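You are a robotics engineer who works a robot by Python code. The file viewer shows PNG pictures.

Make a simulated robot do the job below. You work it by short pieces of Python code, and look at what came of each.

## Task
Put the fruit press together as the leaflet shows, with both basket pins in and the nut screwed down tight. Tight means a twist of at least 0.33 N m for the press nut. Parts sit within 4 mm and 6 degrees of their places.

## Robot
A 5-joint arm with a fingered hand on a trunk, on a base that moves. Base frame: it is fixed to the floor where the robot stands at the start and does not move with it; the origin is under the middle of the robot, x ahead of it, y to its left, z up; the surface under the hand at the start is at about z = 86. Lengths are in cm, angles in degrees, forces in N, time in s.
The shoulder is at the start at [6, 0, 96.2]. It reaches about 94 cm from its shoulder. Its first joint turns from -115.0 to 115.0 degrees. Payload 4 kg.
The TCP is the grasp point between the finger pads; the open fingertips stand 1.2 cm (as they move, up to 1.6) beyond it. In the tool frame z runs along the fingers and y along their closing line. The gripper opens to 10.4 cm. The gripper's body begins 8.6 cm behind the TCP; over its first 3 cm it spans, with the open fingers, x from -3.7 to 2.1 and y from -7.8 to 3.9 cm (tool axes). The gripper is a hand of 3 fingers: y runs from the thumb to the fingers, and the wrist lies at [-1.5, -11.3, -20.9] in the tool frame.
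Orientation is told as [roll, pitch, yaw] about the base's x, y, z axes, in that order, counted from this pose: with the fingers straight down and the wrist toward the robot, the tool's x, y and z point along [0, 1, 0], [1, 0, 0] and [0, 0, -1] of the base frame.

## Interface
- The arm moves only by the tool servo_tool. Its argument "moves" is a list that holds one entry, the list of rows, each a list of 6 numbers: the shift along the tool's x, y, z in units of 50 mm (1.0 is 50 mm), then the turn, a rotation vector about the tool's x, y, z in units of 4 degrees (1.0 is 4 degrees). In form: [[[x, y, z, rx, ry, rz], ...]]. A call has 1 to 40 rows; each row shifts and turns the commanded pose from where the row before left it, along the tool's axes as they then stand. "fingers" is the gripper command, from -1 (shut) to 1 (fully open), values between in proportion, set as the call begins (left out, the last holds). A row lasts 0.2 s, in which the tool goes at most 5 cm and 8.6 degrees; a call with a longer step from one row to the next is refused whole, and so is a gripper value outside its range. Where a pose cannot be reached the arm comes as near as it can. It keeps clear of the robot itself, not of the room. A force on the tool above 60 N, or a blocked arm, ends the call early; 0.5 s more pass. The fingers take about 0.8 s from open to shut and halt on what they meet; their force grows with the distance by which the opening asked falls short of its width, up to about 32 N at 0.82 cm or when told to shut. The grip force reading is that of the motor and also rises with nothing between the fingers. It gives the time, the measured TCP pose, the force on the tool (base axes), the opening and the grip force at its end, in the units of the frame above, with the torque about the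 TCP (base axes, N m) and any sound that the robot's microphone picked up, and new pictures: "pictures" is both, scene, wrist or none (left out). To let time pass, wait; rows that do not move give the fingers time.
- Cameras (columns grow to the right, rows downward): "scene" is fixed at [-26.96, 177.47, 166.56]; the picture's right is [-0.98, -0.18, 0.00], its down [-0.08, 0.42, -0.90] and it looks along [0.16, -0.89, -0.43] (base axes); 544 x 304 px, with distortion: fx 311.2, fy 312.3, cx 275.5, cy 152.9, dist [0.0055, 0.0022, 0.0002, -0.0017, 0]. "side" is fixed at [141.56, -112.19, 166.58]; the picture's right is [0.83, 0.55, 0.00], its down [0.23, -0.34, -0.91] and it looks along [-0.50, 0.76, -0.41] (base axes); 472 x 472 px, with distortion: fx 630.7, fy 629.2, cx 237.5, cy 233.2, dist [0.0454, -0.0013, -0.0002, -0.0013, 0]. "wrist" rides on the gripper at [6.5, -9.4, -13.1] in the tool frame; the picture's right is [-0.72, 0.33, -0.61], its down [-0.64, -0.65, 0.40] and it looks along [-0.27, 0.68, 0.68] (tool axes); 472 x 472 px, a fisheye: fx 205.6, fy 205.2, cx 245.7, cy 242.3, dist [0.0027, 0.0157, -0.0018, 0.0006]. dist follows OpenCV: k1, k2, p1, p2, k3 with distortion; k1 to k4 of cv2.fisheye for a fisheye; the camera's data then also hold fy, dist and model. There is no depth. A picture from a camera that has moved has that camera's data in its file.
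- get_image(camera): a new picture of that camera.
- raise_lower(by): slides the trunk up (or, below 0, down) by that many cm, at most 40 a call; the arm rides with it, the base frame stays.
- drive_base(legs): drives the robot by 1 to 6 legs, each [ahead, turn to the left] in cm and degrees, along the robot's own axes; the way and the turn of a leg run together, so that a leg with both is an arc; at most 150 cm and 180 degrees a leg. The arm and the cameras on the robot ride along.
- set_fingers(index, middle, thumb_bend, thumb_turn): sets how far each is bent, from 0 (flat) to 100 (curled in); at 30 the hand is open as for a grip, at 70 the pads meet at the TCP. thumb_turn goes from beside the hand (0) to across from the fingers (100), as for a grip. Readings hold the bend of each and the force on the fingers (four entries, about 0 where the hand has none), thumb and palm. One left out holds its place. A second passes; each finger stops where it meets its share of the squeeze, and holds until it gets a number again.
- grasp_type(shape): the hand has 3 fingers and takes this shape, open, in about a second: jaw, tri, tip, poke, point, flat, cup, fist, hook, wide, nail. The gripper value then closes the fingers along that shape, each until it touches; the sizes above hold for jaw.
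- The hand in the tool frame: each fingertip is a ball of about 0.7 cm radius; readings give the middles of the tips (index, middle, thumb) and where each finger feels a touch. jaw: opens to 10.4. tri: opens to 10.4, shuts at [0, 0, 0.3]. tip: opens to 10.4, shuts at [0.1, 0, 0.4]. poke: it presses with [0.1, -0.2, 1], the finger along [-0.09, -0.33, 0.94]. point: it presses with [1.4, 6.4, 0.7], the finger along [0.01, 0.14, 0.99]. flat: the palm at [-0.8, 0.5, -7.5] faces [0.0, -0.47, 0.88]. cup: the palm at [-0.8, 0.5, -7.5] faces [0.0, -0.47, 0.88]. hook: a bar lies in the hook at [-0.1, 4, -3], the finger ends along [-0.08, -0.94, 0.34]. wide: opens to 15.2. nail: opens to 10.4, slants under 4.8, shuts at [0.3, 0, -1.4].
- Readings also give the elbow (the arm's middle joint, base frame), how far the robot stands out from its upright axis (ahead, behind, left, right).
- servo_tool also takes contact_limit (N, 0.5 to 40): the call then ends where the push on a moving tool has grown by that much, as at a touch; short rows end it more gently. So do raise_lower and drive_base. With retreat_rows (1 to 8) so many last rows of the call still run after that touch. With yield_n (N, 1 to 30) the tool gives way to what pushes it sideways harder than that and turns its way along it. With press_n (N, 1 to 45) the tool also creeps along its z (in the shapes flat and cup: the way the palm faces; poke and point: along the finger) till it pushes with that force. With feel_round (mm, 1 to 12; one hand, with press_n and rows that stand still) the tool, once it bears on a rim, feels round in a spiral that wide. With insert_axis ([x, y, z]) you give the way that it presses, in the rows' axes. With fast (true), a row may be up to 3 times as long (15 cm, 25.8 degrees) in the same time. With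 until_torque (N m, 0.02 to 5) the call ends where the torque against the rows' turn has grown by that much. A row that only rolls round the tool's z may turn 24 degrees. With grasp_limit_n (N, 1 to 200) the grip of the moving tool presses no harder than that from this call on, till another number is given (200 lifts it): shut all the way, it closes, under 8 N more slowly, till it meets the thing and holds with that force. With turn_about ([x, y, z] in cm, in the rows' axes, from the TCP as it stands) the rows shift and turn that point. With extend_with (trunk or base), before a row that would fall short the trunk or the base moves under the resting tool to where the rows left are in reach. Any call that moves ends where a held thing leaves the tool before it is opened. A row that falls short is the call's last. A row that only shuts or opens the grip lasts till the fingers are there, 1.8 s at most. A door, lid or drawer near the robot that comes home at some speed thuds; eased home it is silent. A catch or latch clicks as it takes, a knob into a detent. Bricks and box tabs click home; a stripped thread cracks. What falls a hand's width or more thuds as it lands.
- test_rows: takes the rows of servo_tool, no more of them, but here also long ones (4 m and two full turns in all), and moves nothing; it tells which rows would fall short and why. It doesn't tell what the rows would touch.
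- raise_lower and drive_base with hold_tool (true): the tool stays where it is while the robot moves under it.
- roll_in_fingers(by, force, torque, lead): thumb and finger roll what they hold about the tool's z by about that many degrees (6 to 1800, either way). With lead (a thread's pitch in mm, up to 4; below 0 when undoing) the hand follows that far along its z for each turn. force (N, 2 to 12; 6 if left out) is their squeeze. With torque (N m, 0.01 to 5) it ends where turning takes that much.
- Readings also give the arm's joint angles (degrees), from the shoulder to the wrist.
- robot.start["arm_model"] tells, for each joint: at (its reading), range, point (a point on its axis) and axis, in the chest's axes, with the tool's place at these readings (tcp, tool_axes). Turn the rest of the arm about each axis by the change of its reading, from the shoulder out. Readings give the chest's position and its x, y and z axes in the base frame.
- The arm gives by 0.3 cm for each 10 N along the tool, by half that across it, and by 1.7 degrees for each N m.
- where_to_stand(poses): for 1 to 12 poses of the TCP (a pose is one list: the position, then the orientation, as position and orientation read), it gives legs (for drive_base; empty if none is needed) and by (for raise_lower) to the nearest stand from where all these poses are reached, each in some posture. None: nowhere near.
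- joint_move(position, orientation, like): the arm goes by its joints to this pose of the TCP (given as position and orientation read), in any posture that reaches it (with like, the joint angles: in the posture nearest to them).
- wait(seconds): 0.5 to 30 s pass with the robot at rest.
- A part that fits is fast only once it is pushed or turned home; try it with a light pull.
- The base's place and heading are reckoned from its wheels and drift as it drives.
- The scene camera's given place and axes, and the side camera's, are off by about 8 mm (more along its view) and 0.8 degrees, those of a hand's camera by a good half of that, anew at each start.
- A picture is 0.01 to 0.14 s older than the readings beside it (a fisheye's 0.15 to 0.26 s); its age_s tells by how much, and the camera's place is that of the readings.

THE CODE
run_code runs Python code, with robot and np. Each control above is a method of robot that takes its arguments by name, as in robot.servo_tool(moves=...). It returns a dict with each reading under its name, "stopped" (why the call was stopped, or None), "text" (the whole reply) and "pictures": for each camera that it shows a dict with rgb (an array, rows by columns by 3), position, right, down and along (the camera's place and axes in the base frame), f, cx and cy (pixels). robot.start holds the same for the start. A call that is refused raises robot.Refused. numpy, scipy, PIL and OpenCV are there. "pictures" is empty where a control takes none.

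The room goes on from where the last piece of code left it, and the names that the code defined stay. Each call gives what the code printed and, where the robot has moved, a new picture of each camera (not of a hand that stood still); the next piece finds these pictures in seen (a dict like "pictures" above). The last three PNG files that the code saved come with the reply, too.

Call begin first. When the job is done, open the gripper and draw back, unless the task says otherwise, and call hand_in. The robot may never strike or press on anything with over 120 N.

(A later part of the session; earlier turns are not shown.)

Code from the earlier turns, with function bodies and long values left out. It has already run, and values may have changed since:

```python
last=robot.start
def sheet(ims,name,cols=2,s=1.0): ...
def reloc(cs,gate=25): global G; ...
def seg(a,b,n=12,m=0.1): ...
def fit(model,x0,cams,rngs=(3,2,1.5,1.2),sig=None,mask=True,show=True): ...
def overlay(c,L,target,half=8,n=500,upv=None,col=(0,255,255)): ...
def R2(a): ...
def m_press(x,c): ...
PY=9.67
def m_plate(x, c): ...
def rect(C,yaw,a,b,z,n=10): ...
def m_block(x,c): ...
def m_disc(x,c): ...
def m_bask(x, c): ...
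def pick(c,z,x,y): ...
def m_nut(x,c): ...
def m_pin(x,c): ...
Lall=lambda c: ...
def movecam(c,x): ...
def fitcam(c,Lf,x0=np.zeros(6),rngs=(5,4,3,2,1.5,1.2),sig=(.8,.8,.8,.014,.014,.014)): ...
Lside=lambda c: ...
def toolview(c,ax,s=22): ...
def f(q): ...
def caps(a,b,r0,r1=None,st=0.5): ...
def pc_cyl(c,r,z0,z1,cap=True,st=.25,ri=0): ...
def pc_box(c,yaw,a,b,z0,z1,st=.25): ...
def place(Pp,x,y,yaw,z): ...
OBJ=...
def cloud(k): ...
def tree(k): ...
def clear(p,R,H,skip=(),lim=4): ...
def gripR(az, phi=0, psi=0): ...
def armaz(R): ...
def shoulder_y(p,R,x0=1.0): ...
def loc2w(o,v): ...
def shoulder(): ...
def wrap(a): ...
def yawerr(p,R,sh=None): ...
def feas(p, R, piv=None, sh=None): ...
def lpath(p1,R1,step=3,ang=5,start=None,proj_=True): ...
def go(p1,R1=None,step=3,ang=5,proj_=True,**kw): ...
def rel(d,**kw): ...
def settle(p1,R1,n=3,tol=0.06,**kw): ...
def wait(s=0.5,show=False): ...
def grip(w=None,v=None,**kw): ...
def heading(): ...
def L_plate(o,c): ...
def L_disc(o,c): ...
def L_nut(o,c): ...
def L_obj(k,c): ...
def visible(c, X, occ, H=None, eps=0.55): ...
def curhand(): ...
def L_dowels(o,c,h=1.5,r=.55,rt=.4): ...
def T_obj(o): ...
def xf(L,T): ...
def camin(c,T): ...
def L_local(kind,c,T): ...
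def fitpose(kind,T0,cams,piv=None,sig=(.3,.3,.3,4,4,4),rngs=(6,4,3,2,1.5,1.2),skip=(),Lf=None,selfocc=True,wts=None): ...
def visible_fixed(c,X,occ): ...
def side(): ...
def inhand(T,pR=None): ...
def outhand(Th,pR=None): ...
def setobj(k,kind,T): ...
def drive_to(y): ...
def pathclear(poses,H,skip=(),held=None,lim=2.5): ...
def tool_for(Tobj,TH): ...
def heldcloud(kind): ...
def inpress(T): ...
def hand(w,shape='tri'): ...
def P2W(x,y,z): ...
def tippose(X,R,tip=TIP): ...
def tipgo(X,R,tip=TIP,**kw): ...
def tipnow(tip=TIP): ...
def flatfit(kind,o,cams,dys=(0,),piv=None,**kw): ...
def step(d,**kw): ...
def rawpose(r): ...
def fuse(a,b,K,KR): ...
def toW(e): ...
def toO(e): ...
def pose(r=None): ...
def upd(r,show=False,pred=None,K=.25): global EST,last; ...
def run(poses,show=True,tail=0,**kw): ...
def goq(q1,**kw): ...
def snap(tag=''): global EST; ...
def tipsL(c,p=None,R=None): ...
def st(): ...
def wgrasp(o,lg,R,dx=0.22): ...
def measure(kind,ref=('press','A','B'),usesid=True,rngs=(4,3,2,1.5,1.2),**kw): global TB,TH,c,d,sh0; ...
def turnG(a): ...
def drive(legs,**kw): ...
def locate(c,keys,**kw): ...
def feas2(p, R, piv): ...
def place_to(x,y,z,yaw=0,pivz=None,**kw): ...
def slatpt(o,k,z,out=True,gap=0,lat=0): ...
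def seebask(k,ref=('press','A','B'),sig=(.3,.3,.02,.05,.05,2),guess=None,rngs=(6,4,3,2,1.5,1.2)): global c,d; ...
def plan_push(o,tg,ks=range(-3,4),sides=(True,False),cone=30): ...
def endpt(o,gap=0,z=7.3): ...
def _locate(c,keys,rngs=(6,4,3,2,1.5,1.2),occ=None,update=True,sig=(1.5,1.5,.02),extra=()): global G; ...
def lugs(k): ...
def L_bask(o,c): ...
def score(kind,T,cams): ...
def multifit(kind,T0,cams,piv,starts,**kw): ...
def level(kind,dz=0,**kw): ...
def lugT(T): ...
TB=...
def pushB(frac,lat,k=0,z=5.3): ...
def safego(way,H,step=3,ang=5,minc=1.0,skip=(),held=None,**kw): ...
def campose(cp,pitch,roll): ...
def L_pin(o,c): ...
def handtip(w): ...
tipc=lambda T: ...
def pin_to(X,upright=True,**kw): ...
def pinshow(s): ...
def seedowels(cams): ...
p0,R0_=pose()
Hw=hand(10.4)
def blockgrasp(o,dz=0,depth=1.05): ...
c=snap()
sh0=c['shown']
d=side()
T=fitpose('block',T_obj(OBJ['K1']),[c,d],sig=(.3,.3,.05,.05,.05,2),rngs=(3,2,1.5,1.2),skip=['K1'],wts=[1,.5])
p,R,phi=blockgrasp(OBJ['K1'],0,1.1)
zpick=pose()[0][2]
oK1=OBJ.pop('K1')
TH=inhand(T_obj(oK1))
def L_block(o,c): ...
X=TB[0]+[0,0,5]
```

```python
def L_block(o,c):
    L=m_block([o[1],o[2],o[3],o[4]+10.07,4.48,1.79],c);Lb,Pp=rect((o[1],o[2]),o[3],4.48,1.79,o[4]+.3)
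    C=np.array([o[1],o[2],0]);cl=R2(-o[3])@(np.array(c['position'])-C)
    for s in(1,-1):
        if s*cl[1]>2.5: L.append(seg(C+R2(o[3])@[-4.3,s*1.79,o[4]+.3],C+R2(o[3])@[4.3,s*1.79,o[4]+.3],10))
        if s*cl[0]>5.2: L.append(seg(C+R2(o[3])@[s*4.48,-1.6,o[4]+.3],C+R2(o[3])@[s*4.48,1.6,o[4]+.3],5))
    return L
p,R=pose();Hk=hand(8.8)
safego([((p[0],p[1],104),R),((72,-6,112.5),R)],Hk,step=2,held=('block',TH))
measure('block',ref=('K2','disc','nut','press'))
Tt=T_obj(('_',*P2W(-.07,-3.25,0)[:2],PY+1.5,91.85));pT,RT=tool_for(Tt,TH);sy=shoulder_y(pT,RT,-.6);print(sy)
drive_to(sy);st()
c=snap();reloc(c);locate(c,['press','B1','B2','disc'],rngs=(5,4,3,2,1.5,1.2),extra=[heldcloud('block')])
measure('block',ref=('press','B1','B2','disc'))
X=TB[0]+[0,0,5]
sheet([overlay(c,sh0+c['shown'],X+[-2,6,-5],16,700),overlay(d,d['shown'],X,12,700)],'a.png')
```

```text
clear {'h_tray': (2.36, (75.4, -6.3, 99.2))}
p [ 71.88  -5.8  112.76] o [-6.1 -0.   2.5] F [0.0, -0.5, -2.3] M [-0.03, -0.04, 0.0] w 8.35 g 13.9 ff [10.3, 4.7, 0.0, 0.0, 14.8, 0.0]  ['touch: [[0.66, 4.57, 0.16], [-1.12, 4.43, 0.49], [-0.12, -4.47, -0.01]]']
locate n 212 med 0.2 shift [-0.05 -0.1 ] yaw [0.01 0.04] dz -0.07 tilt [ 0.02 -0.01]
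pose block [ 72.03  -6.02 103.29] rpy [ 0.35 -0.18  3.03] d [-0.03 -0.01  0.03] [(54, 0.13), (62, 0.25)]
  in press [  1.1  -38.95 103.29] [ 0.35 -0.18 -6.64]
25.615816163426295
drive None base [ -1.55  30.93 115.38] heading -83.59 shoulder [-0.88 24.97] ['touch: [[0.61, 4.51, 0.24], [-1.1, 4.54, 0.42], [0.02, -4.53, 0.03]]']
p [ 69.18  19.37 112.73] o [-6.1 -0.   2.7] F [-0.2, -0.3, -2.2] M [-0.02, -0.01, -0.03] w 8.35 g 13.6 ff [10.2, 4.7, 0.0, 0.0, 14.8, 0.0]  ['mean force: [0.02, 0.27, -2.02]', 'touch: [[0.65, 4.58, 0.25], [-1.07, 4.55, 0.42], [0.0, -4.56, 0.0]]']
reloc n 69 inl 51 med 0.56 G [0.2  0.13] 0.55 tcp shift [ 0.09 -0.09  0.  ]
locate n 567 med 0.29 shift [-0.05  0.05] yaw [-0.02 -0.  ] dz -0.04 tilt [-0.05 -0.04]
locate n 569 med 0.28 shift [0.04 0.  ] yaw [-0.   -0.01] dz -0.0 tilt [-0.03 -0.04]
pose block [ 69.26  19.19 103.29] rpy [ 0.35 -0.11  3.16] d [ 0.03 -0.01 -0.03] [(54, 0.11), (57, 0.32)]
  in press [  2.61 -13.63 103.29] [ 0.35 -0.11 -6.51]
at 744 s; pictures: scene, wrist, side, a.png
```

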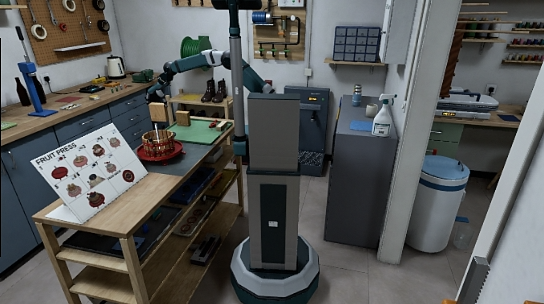

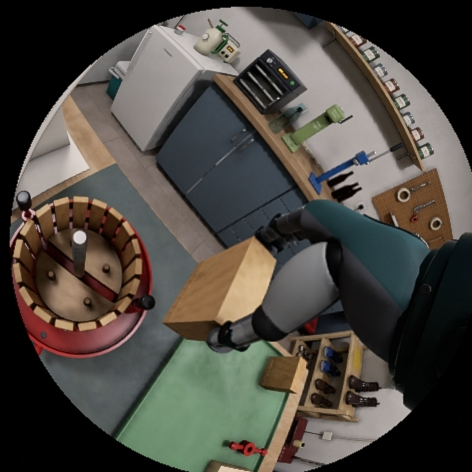

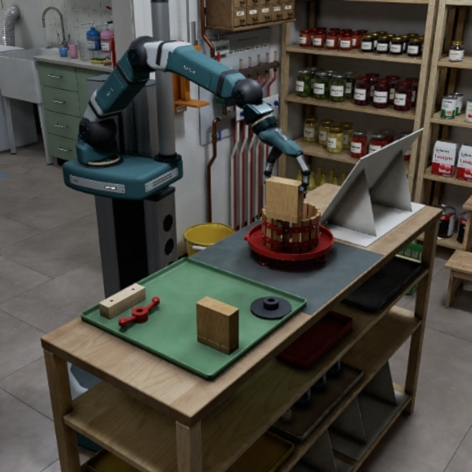

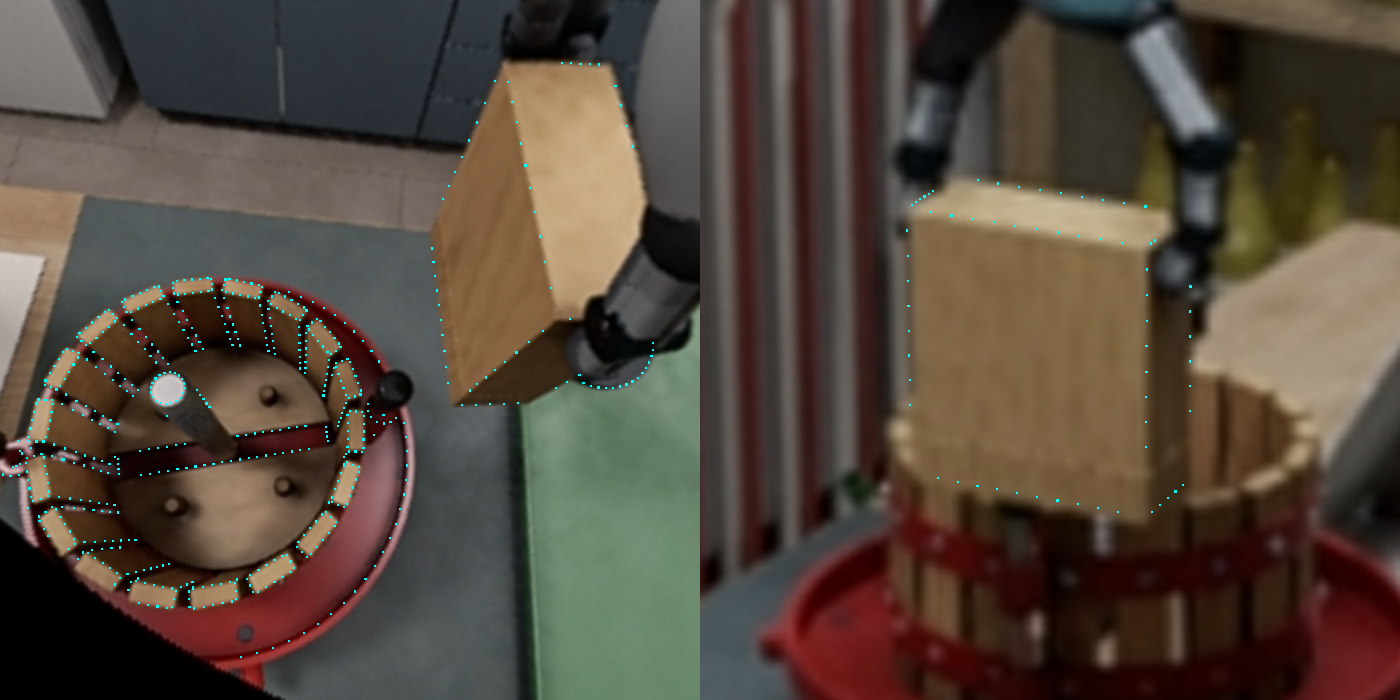

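```python
def tgt(x,y,z,yaw):
    Tt=T_obj(('_',*P2W(x,y,0)[:2],PY+yaw,z));pT,RT=tool_for(Tt,TH);return feas(pT,RT,piv=Tt[0])
p,R=pose();pT,RT=tgt(-.07,-3.45,104,1.5);print(inpress(outhand(TH,(pT,RT))))
if safego([(p+[0,0,.7],R),(pT,RT)],Hk,step=1.5,ang=2,held=('block',TH),minc=.6):
    go(*tgt(-.07,-3.3,100.8,1.5),step=.8,contact_limit=3)
    measure('block',ref=('press','B1','B2'))
    X=TB[0]+[0,0,2]
    sheet([overlay(c,sh0+c['shown'],X,11,700),overlay(d,d['shown'],X,12,700)],'a.png')
```

```text
(array([ -0.07,  -3.45, 104.  ]), array([ 0.  , -0.  ,  2.03]))
clear {'h_P2': (1.94, (66.4, 25.3, 113.4)), 'h_press': (0.94, (64.8, 29.0, 113.4))}
p [ 64.7   28.93 113.49] o [-6.6  0.1 11.2] F [0.2, 0.6, -1.3] M [0.03, 0.0, 0.0] w 8.39 g 13.3 ff [10.1, 4.5, 0.0, 0.0, 14.5, 0.0]  ['touch: [[0.58, 4.52, 0.18], [-1.01, 4.52, 0.39], [-0.01, -4.59, 0.04]]']
p [ 64.81  29.13 110.16] o [-6.5  0.1 11.3] F [0.3, -0.2, -1.7] M [-0.01, 0.01, -0.02] w 8.39 g 13.4 ff [10.1, 4.4, 0.0, 0.1, 14.5, 0.1]  ['touch: [[0.57, 4.42, 0.21], [-1.04, 4.51, 0.38], [-0.03, -4.52, -0.01]]']
locate n 418 med 0.23 shift [0.06 0.04] yaw [-0.05 -0.28] dz -0.14 tilt [-0.   -0.03]
pose block [ 64.93  29.24 100.6 ] rpy [ 1.29  0.19 11.48] d [-0.01  0.03 -0.01] [(50, 0.11), (60, 0.23)]
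  in press [  0.03  -3.   100.6 ] [1.29 0.19 1.81]
at 749 s; pictures: scene, wrist, side, a.png
```

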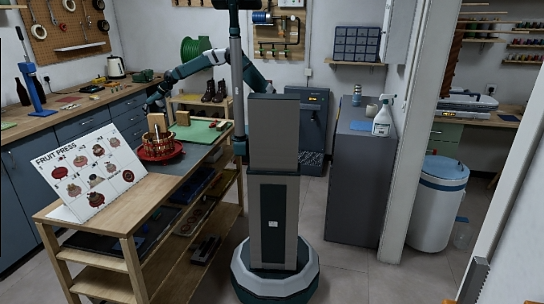

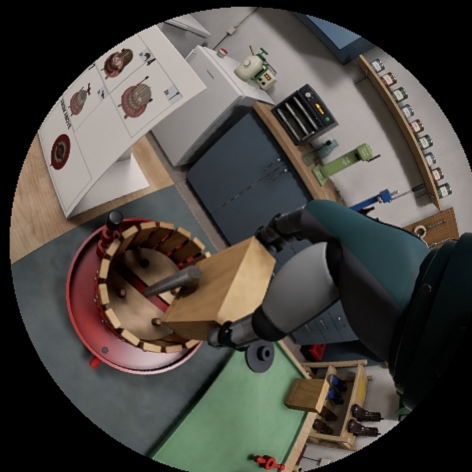

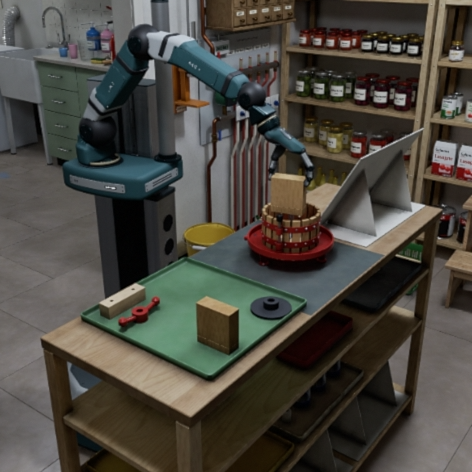

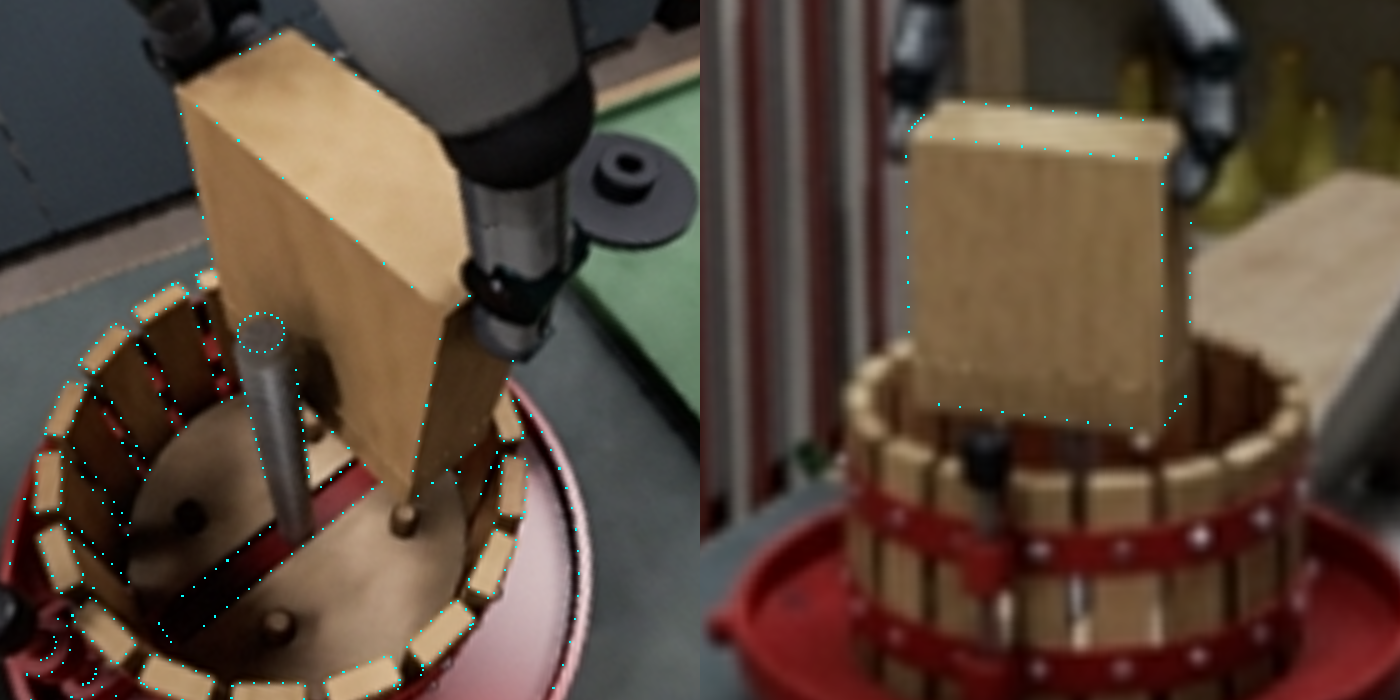

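```python
go(*tgt(-.07,-3.25,100.5,1.5),step=.5,ang=1,show=False)
go(*tgt(-.07,-3.25,94.0,1.5),step=.8,contact_limit=3)
measure('block',ref=('press','B1','B2'))
X=TB[0]+[0,0,4]
sheet([overlay(c,sh0+c['shown'],X,9,700),overlay(d,d['shown'],X,12,700)],'a.png')
```

```text
p [ 64.78  29.13 103.38] o [-7.7 -0.2 12.9] F [0.0, 0.1, -2.6] M [-0.02, 0.0, -0.02] w 8.39 g 14.0 ff [10.1, 4.4, 0.1, 0.0, 14.5, 0.0]  ['touch: [[0.59, 4.53, 0.22], [-1.08, 4.47, 0.39], [0.0, -4.48, -0.03]]']
locate n 446 med 0.24 shift [-0.02 -0.1 ] yaw [-0.04 -0.22] dz -0.06 tilt [-0.03 -0.04]
pose block [64.84 28.98 93.95] rpy [ 0.4   0.01 13.04] d [-0.02  0.02  0.03] [(38, 0.13), (40, 0.2)]
  in press [-0.11 -3.24 93.95] [0.4  0.01 3.37]
at 753 s; pictures: scene, wrist, side, a.png
```

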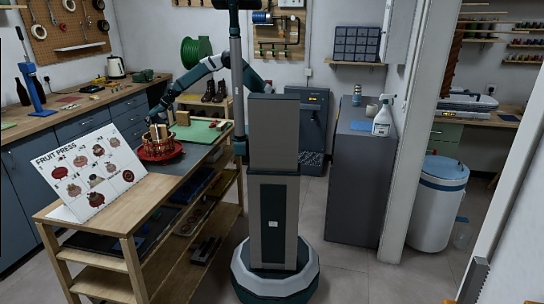

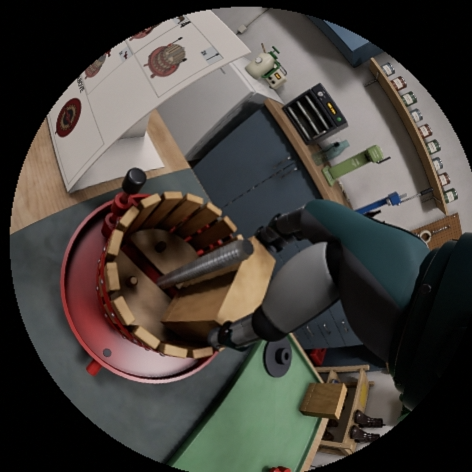

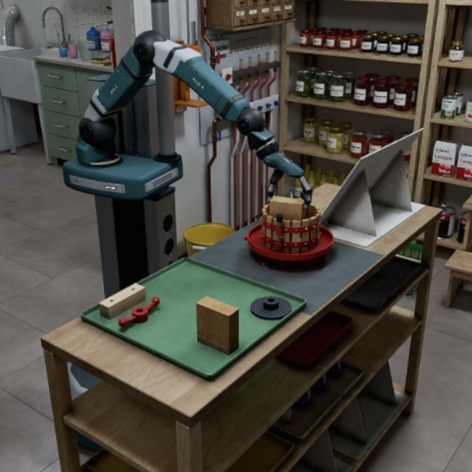

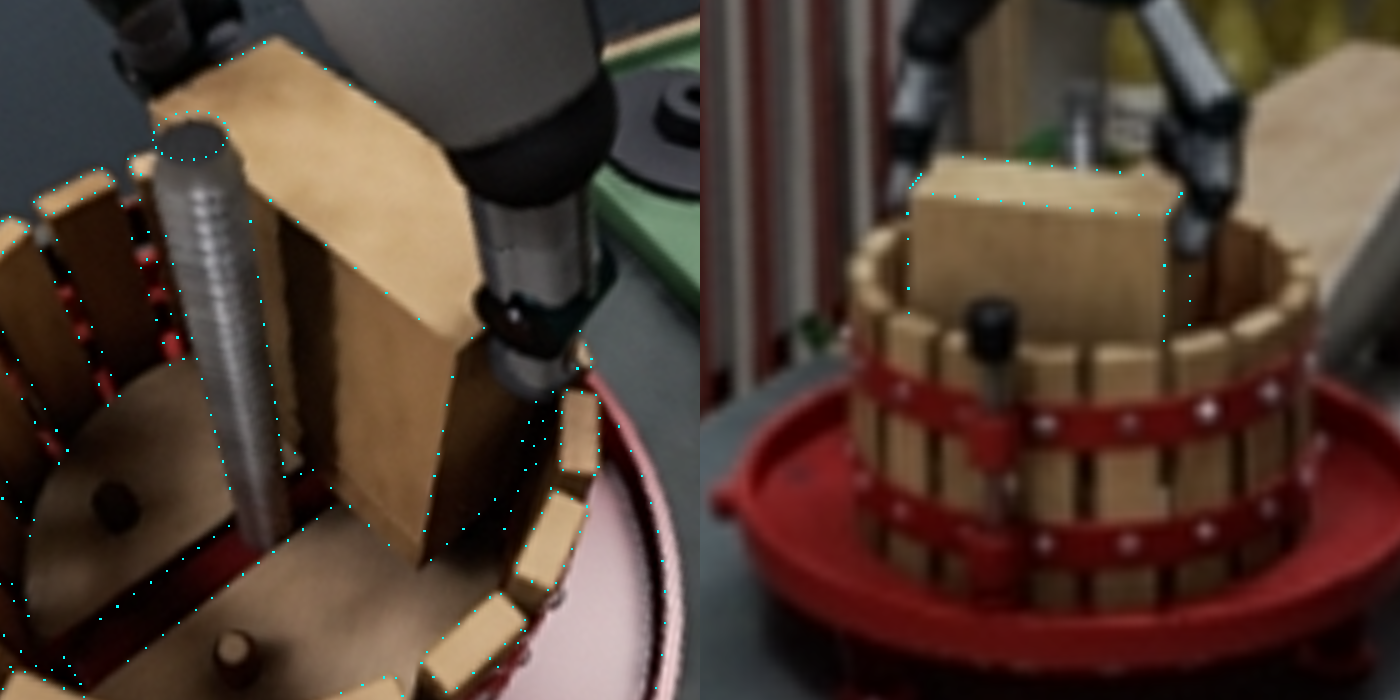

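```python
place_to(-.07,-3.25,93.8,2.0,pivz=.3,step=.3,ang=.7,show=False)
z0=pose()[0][2]
rel([0,0,-2.3],step=.2,contact_limit=5);wait(show=True);print('above pick',pose()[0][2]-zpick)
measure('block',ref=('press','B1','B2'))
X=TB[0]+[0,0,4]
sheet([overlay(c,sh0+c['shown'],X,9,700),overlay(d,d['shown'],X,12,700)],'a.png')
```

```text
roll needed 1.37
p [ 64.76  29.01 101.48] o [-6.9 -0.2 11.6] F [-0.2, -0.6, -1.4] M [-0.01, -0.03, 0.01] w 8.4 g 13.8 ff [10.8, 4.3, 0.0, 0.0, 15.0, 0.1] STOP stopped in row 12: the force on the tool changed by as much as was ask ['touch: [[0.6, 4.55, 0.22], [-0.97, 4.48, 0.35], [0.04, -4.45, 0.06]]']
p [ 64.76  28.95 101.49] o [-6.9 -0.2 11.6] F [0.9, 0.4, -1.8] M [0.02, -0.04, -0.01] w 8.37 g 14.4 ff [10.9, 4.6, 0.0, 0.0, 14.7, 0.0]  ['mean force: [-0.14, 0.64, -0.46]', 'touch: [[0.65, 4.48, 0.29], [-1.01, 4.44, 0.42], [0.05, -4.52, 0.0]]']
above pick 5.869890803888424
locate n 436 med 0.25 shift [ 0.01 -0.11] yaw [-0.04 -0.27] dz -0.05 tilt [-0.05 -0.06]
pose block [64.8  28.93 92.1 ] rpy [ 1.67 -0.06 12.05] d [-0.01 -0.02 -0.01] [(34, 0.11), (36, 0.21)]
  in press [-0.15 -3.28 92.1 ] [ 1.67 -0.06  2.38]
at 758 s; pictures: scene, wrist, side, a.png
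```

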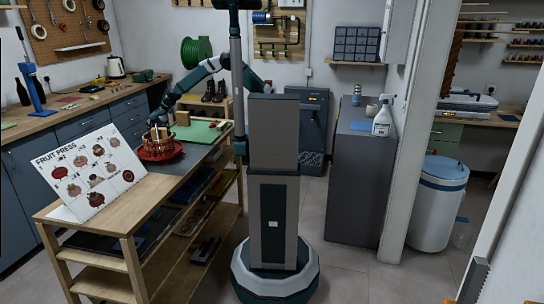

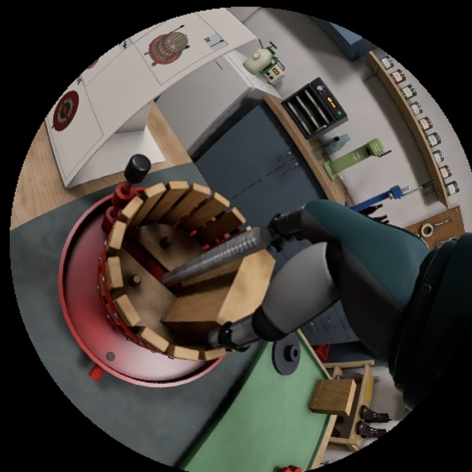

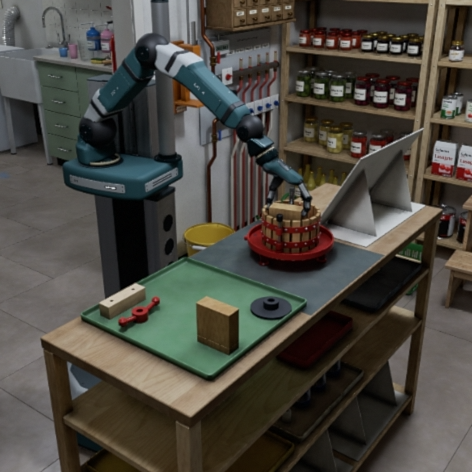

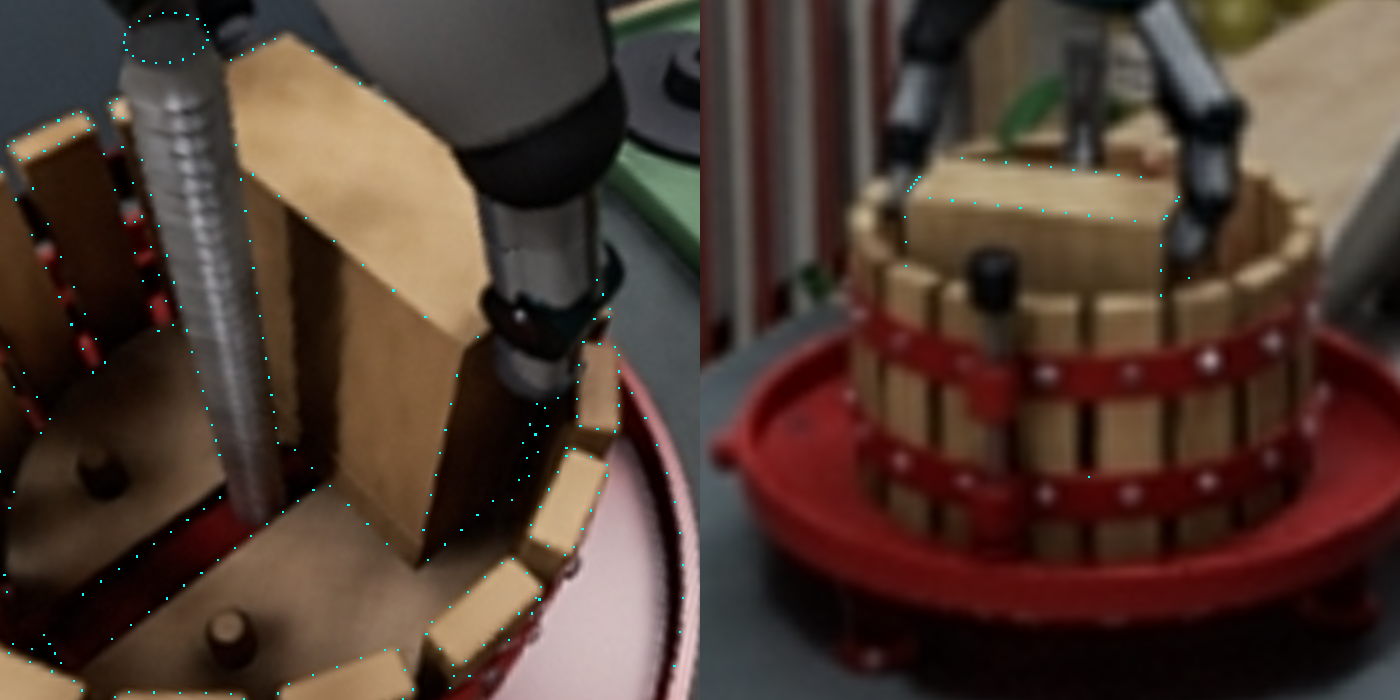

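```python
rel([0,0,-.5],step=.1,contact_limit=7);wait(show=True);print('above pick',pose()[0][2]-zpick)
measure('block',ref=('press','B1','B2'))
grip(10.2);setobj('K1','block',TB)
rel([0,0,3.5],step=.7,contact_limit=4)
wait();c=snap();locate(c,['press','B1','B2'],rngs=(3,2,1.5,1.2));d=side()
T=fitpose('block',T_obj(OBJ['K1']),[c,d],piv=loc2w(OBJ['K1'],(0,0,5)),sig=(.3,.3,.3,2,2,2),rngs=(3,2,1.5,1.2),skip=['K1'],wts=[1,.5]);print(inpress(T))
X=T[0]+[0,0,4]
sheet([overlay(c,None,X,9,700),overlay(c,c['shown'],X,9,700),overlay(d,d['shown'],X,12,700)],'a.png')
```

```text
p [ 64.81  28.75 101.52] o [-6.9 -0.2 11.6] F [-0.2, 0.1, -0.7] M [-0.01, 0.01, -0.05] w 8.38 g 14.1 ff [10.8, 4.3, 0.0, 0.0, 15.3, 0.0] STOP stopped in row 6: the force on the tool changed by as much as was aske ['touch: [[0.59, 4.5, 0.26], [-1.04, 4.58, 0.38], [0.02, -4.53, -0.13]]']
p [ 64.81  28.75 101.52] o [-6.9 -0.2 11.6] F [-0.1, 0.8, 0.1] M [0.01, -0.01, -0.02] w 8.38 g 14.0 ff [10.8, 4.1, 0.1, 0.0, 15.1, 0.2]  ['mean force: [-0.09, 0.97, 0.03]', 'touch: [[0.61, 4.51, 0.2], [-1.15, 4.53, 0.43], [0.03, -4.55, -0.17]]']
above pick 5.897890803888416
locate n 434 med 0.26 shift [-0.02  0.11] yaw [-0.04 -0.24] dz -0.1 tilt [-0.06 -0.08]
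pose block [64.83 28.85 92.06] rpy [ 0.77  0.09 11.75] d [-0.02 -0.01  0.03] [(33, 0.06), (37, 0.18)]
  in press [-0.14 -3.36 92.06] [0.77 0.09 2.08]
p [ 64.81  28.9  101.42] o [-7.  -0.2 11.4] F [-1.0, 0.4, 1.3] M [0.02, 0.01, -0.03] w 9.46 g 0.1 ff [0.1, 0.0, 0.1, 0.0, 0.1, 0.0]  ['mean force: [0.04, 0.03, -0.16]']
   tips [[0.63, 5.78, 0.3], [-1.07, 5.77, 0.45], [0.01, -5.74, 0.23]]
K1 [64.83 28.85 11.75 92.06]
p [ 64.8   28.91 104.92] o [-6.9 -0.2 11.6] F [-0.5, 0.4, -0.9] M [-0.03, -0.02, 0.02] w 9.46 g 0.1 ff [0.0, 0.0, 0.0, 0.0, 0.0, 0.0]  
locate n 461 med 0.27 shift [0.   0.01] yaw [-0.02 -0.13] dz -0.02 tilt [-0.07 -0.1 ]
pose block [64.84 28.87 92.06] rpy [ 0.34 -0.05 11.71] d [ 0.01 -0.01 -0.01] [(48, 0.07), (48, 0.36)]
(array([-0.13, -3.34, 92.06]), array([ 0.34, -0.05,  2.04]))
at 773 s; pictures: scene, wrist, side, a.png
```

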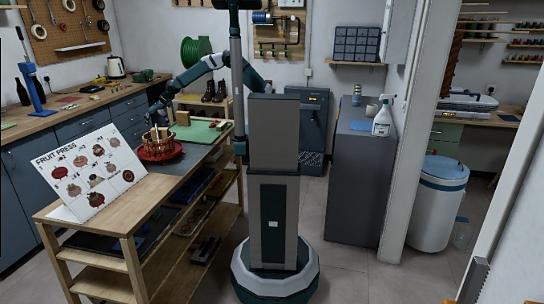

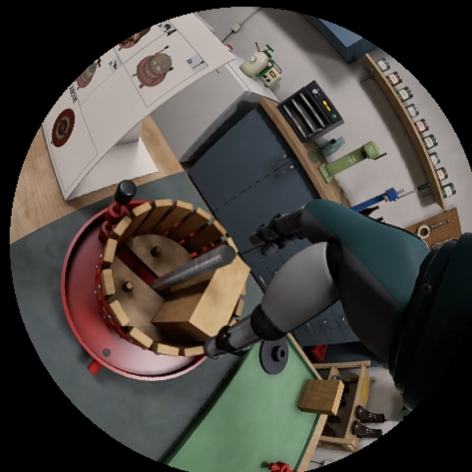

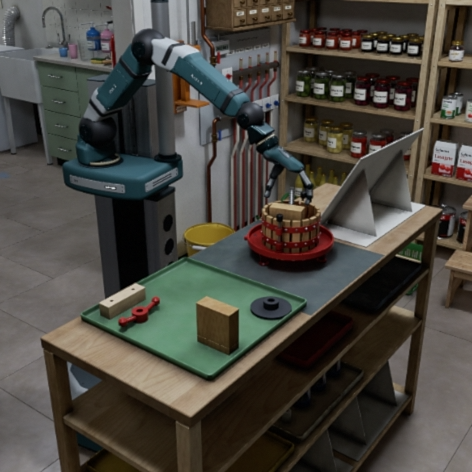

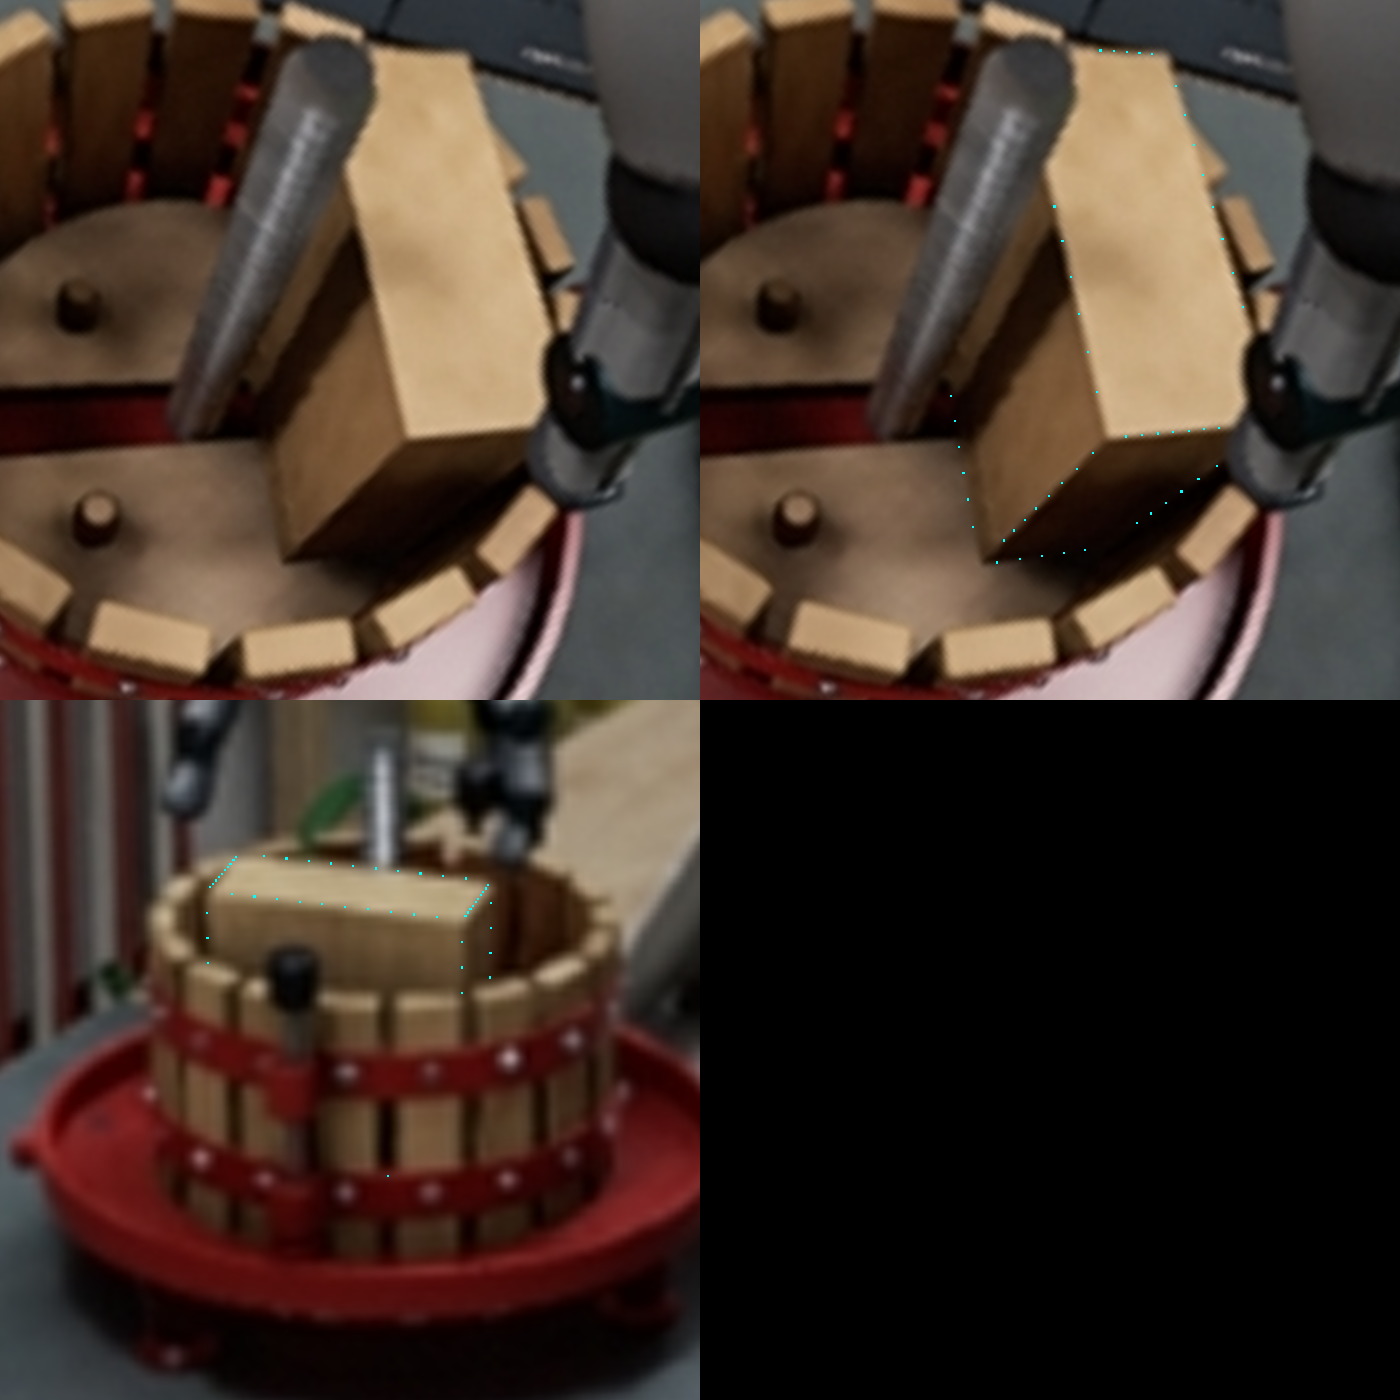

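```python
OBJ['K1']=('block',*P2W(-.13,-3.34,0)[:2],PY+2.04,92.06)
p,R=pose()
safego([(p+[0,0,5],R),((68,17,110),gripR(0,6,0))],Hw)
drive_to(-0.2)
c=snap();reloc(c);locate(c,['press','K2','disc','nut','B1','B2'],rngs=(5,4,3,2,1.5,1.2))
grip(10.4)
p,R,phi=blockgrasp(OBJ['K2'],4);print(phi)
safego([((p[0],p[1],106),R),(p,R)],Hw)
wait();c=snap();locate(c,['K2','disc','nut'],rngs=(4,3,2,1.5,1.2));sh0=c['shown'];d=side()
def L_block(o,c):
    L=m_block([o[1],o[2],o[3],o[4]+10.07,4.48,1.79],c);zb=o[4]+.07
    C=np.array([o[1],o[2],0]);cl=R2(-o[3])@(np.array(c['position'])-C)
    for s in(1,-1):
        if s*cl[1]>2.5: L.append(seg(C+R2(o[3])@[-4.3,s*1.79,zb],C+R2(o[3])@[4.3,s*1.79,zb],10))
        if s*cl[0]>5.2: L.append(seg(C+R2(o[3])@[s*4.48,-1.6,zb],C+R2(o[3])@[s*4.48,1.6,zb],5))
    return L
T=fitpose('block',T_obj(OBJ['K2']),[c,d],sig=(.3,.3,.05,.05,.05,2),rngs=(3,2,1.5,1.2),skip=['K2'],wts=[1,.5])
X=loc2w(OBJ['K2'],(0,0,6))
sheet([overlay(c,c['shown']+tipsL(c),X,9,700),overlay(d,d['shown']+tipsL(d),X,10,700)],'a.png')
```

```text
clear {}
p [ 68.03  16.99 109.98] o [-6.3  0.1  0.5] F [-0.1, 0.0, 0.2] M [0.05, 0.02, -0.03] w 9.46 g 0.2 ff [0.0, 0.1, 0.1, 0.0, 0.0, 0.0]  
drive None base [  1.32   6.26 115.29] heading -83.89 shoulder [1.96 0.29] []
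reloc n 102 inl 72 med 0.58 G [0.31 0.34] 0.53 tcp shift [0.23 0.2  0.  ]
locate n 235 med 0.21 shift [-0.05 -0.09] yaw [0.07 0.  ] dz -0.1 tilt [ 0.08 -0.1 ]
p [ 70.89  -7.9  109.94] o [-6.2 -0.1  0.8] F [1.1, 0.0, -0.3] M [0.03, -0.01, 0.01] w 9.85 g 0.1 ff [0.0, 0.1, 0.0, 0.0, 0.1, 0.0]  ['mean force: [-0.06, -0.05, 0.01]']
   tips [[0.61, 5.95, 0.36], [-1.07, 5.77, 0.45], [-0.03, -5.86, 0.17]]
7.735986590644638
clear {}
p [ 73.45 -16.46  99.75] o [-7.8 -0.  -3.5] F [0.2, 0.0, 0.5] M [0.0, -0.05, -0.02] w 9.85 g 0.0 ff [0.0, 0.0, 0.0, 0.1, 0.0, 0.0]  
locate n 165 med 0.19 shift [ 0.03 -0.03] yaw [0.01 0.05] dz -0.02 tilt [-0.04  0.03]
pose block [ 73.44 -16.68  86.31] rpy [-0.01 -0.   -3.51] d [ 0.   -0.01  0.01] [(75, 0.15), (79, 0.19)]
at 791 s; pictures: scene, wrist, side, a.png
```

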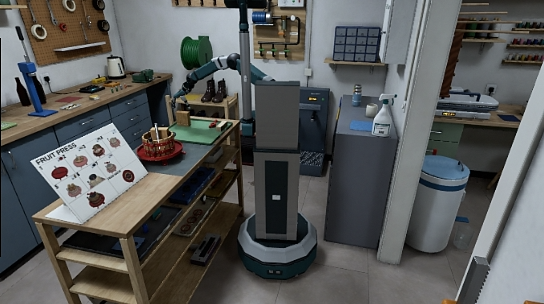

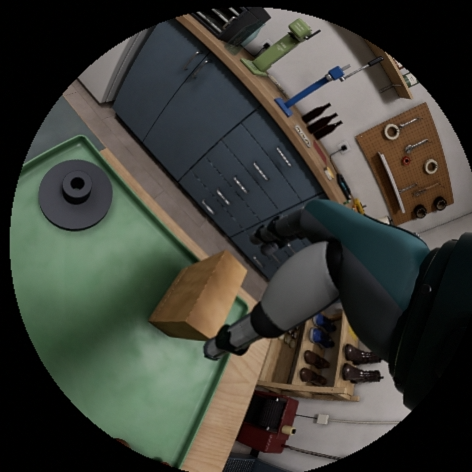

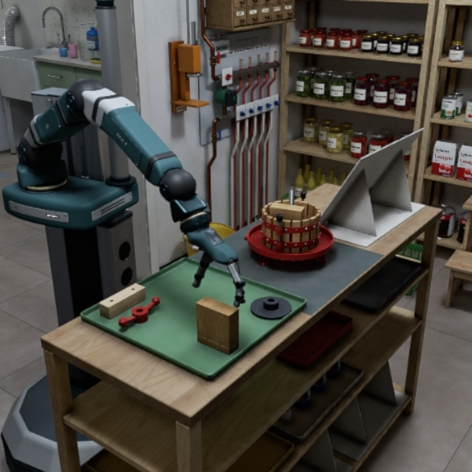

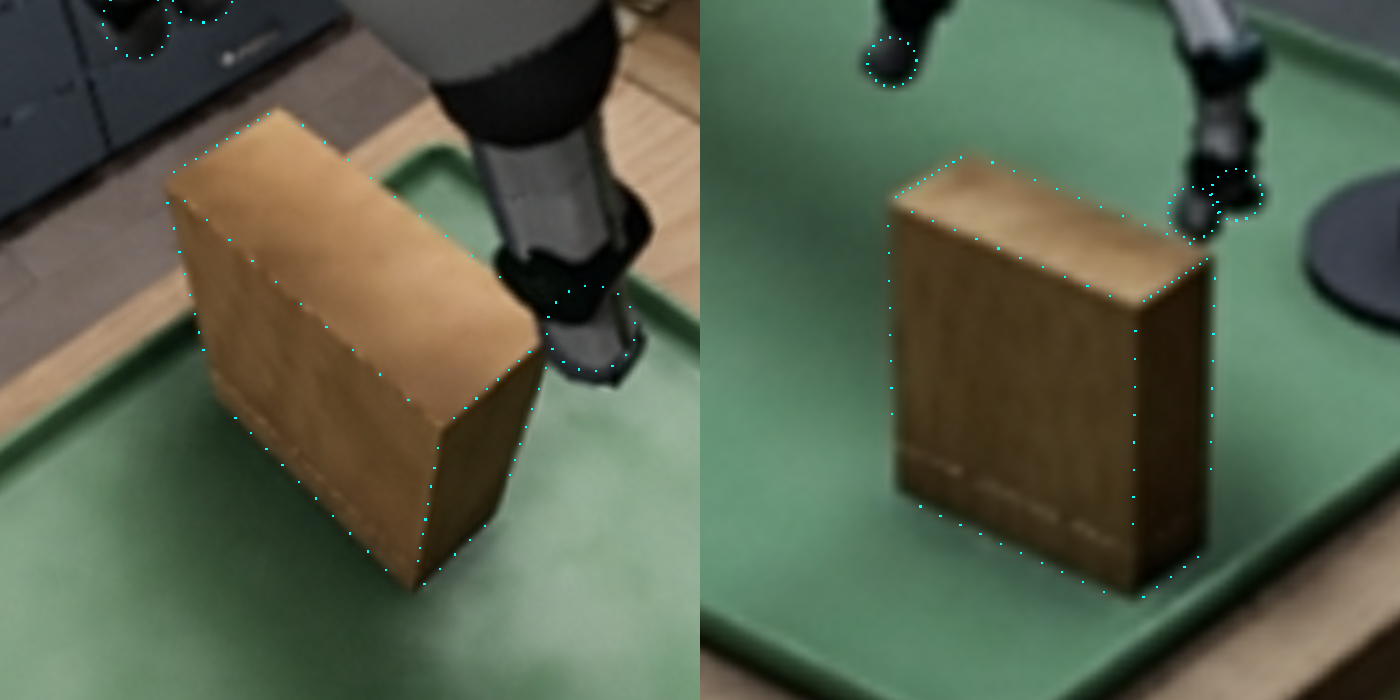

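```python
setobj('K2','block',T);OBJ['K2']=OBJ['K2'][:4]+(86.3,)
p,R,phi=blockgrasp(OBJ['K2'],0,1.1);p=p-R@[.15,0,0]
go(p,R,step=.7,contact_limit=3)
grip(v=-1,grasp_limit_n=14);wait(1,show=True);zpick=pose()[0][2]
oK2=OBJ.pop('K2');TH=inhand(T_obj(oK2))
rel([0,0,2],step=.5);wait(show=True)
measure('block',ref=('disc','nut'))
assert last['mean force'][2]<-1 if 'mean force' in last else True
p,R=pose()
safego([((p[0],p[1],104),R),((72,-16.5,113.2),R)],Hk,step=2,held=('block',TH))
measure('block',ref=('disc','nut'))
Tt=T_obj(('_',*P2W(-.09,3.15,0)[:2],PY+2,92.06));pT,RT=tool_for(Tt,TH);sy=shoulder_y(pT,RT,-1.7);print(sy)
X=TB[0]+[0,0,5]
sheet([overlay(c,c['shown']+tipsL(c),X,9,700),overlay(d,d['shown']+tipsL(d),X,10,700)],'a.png')
```

```text
K2 [ 73.44 -16.68  -3.51  86.31]
p [ 73.45 -16.57  95.65] o [-7.8  0.  -3.5] F [-0.6, -0.2, 0.4] M [0.0, 0.01, -0.01] w 9.85 g 0.0 ff [0.1, 0.0, 0.0, 0.1, 0.1, 0.0]  
p [ 73.45 -16.57  95.65] o [-7.8  0.  -3.5] F [-1.0, -0.5, 0.0] M [0.0, -0.07, -0.02] w 8.44 g 14.0 ff [6.3, 2.5, 0.1, 0.0, 9.4, 0.0]  ['mean force: [-0.14, 0.1, 0.1]', 'touch: [[0.61, 4.5, 0.07], [-1.16, 4.65, 0.41], [0.02, -4.42, -0.02]]']
   tips [[0.55, 5.16, 0.42], [-1.07, 5.1, 0.45], [0.01, -5.05, 0.29]]
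p [ 73.44 -16.56  95.65] o [-7.7 -0.  -3.6] F [0.0, 0.1, 0.9] M [-0.03, -0.03, 0.03] w 8.5 g 14.0 ff [10.0, 5.1, 0.0, 0.0, 14.2, 0.0]  ['mean force: [-0.22, -0.04, 0.28]', 'touch: [[0.53, 4.59, 0.07], [-1.05, 4.63, 0.35], [0.02, -4.43, -0.12]]']
p [ 73.46 -16.54  97.59] o [-7.7 -0.  -3.7] F [-0.5, 0.5, -1.9] M [0.0, -0.02, -0.02] w 8.5 g 14.2 ff [9.6, 4.9, 0.0, 0.1, 14.6, 0.1]  ['touch: [[0.65, 4.61, 0.03], [-1.08, 4.55, 0.45], [0.02, -4.4, -0.14]]']
p [ 73.46 -16.54  97.59] o [-7.7 -0.  -3.7] F [0.4, -0.2, -1.6] M [0.0, -0.01, 0.01] w 8.5 g 14.2 ff [9.7, 4.8, 0.0, 0.1, 14.7, 0.1]  ['mean force: [-0.54, 0.29, -2.76]', 'touch: [[0.64, 4.62, 0.02], [-1.09, 4.64, 0.45], [0.0, -4.43, -0.11]]']
locate n 90 med 0.34 shift [-0.05  0.1 ] yaw [0.01 0.04] dz -0.08 tilt [-0.08  0.04]
pose block [ 73.57 -16.67  88.2 ] rpy [-0.19 -0.06 -3.58] d [ 0.11 -0.1   0.05] [(54, 0.13), (62, 0.11)]
  in press [  0.84 -49.71  88.2 ] [ -0.19  -0.06 -13.25]
clear {}
p [ 71.99 -16.47 113.3 ] o [-7.6 -0.  -3.9] F [-0.2, 0.1, -1.7] M [0.04, 0.0, 0.02] w 8.51 g 14.1 ff [9.7, 4.9, 0.0, 0.0, 14.7, 0.0]  ['touch: [[0.66, 4.59, -0.01], [-1.14, 4.59, 0.42], [0.01, -4.37, -0.09]]']
locate n 161 med 0.17 shift [ 0.02 -0.01] yaw [-0.   -0.03] dz -0.0 tilt [-0.03  0.02]
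pose block [ 72.14 -16.84 103.99] rpy [-0.42 -0.05 -3.72] d [ 0.02 -0.01 -0.02] [(53, 0.18), (64, 0.35)]
  in press [ -0.6  -49.63 103.99] [ -0.42  -0.05 -13.39]
32.47066536548645
at 800 s; pictures: scene, wrist, side, a.png
```

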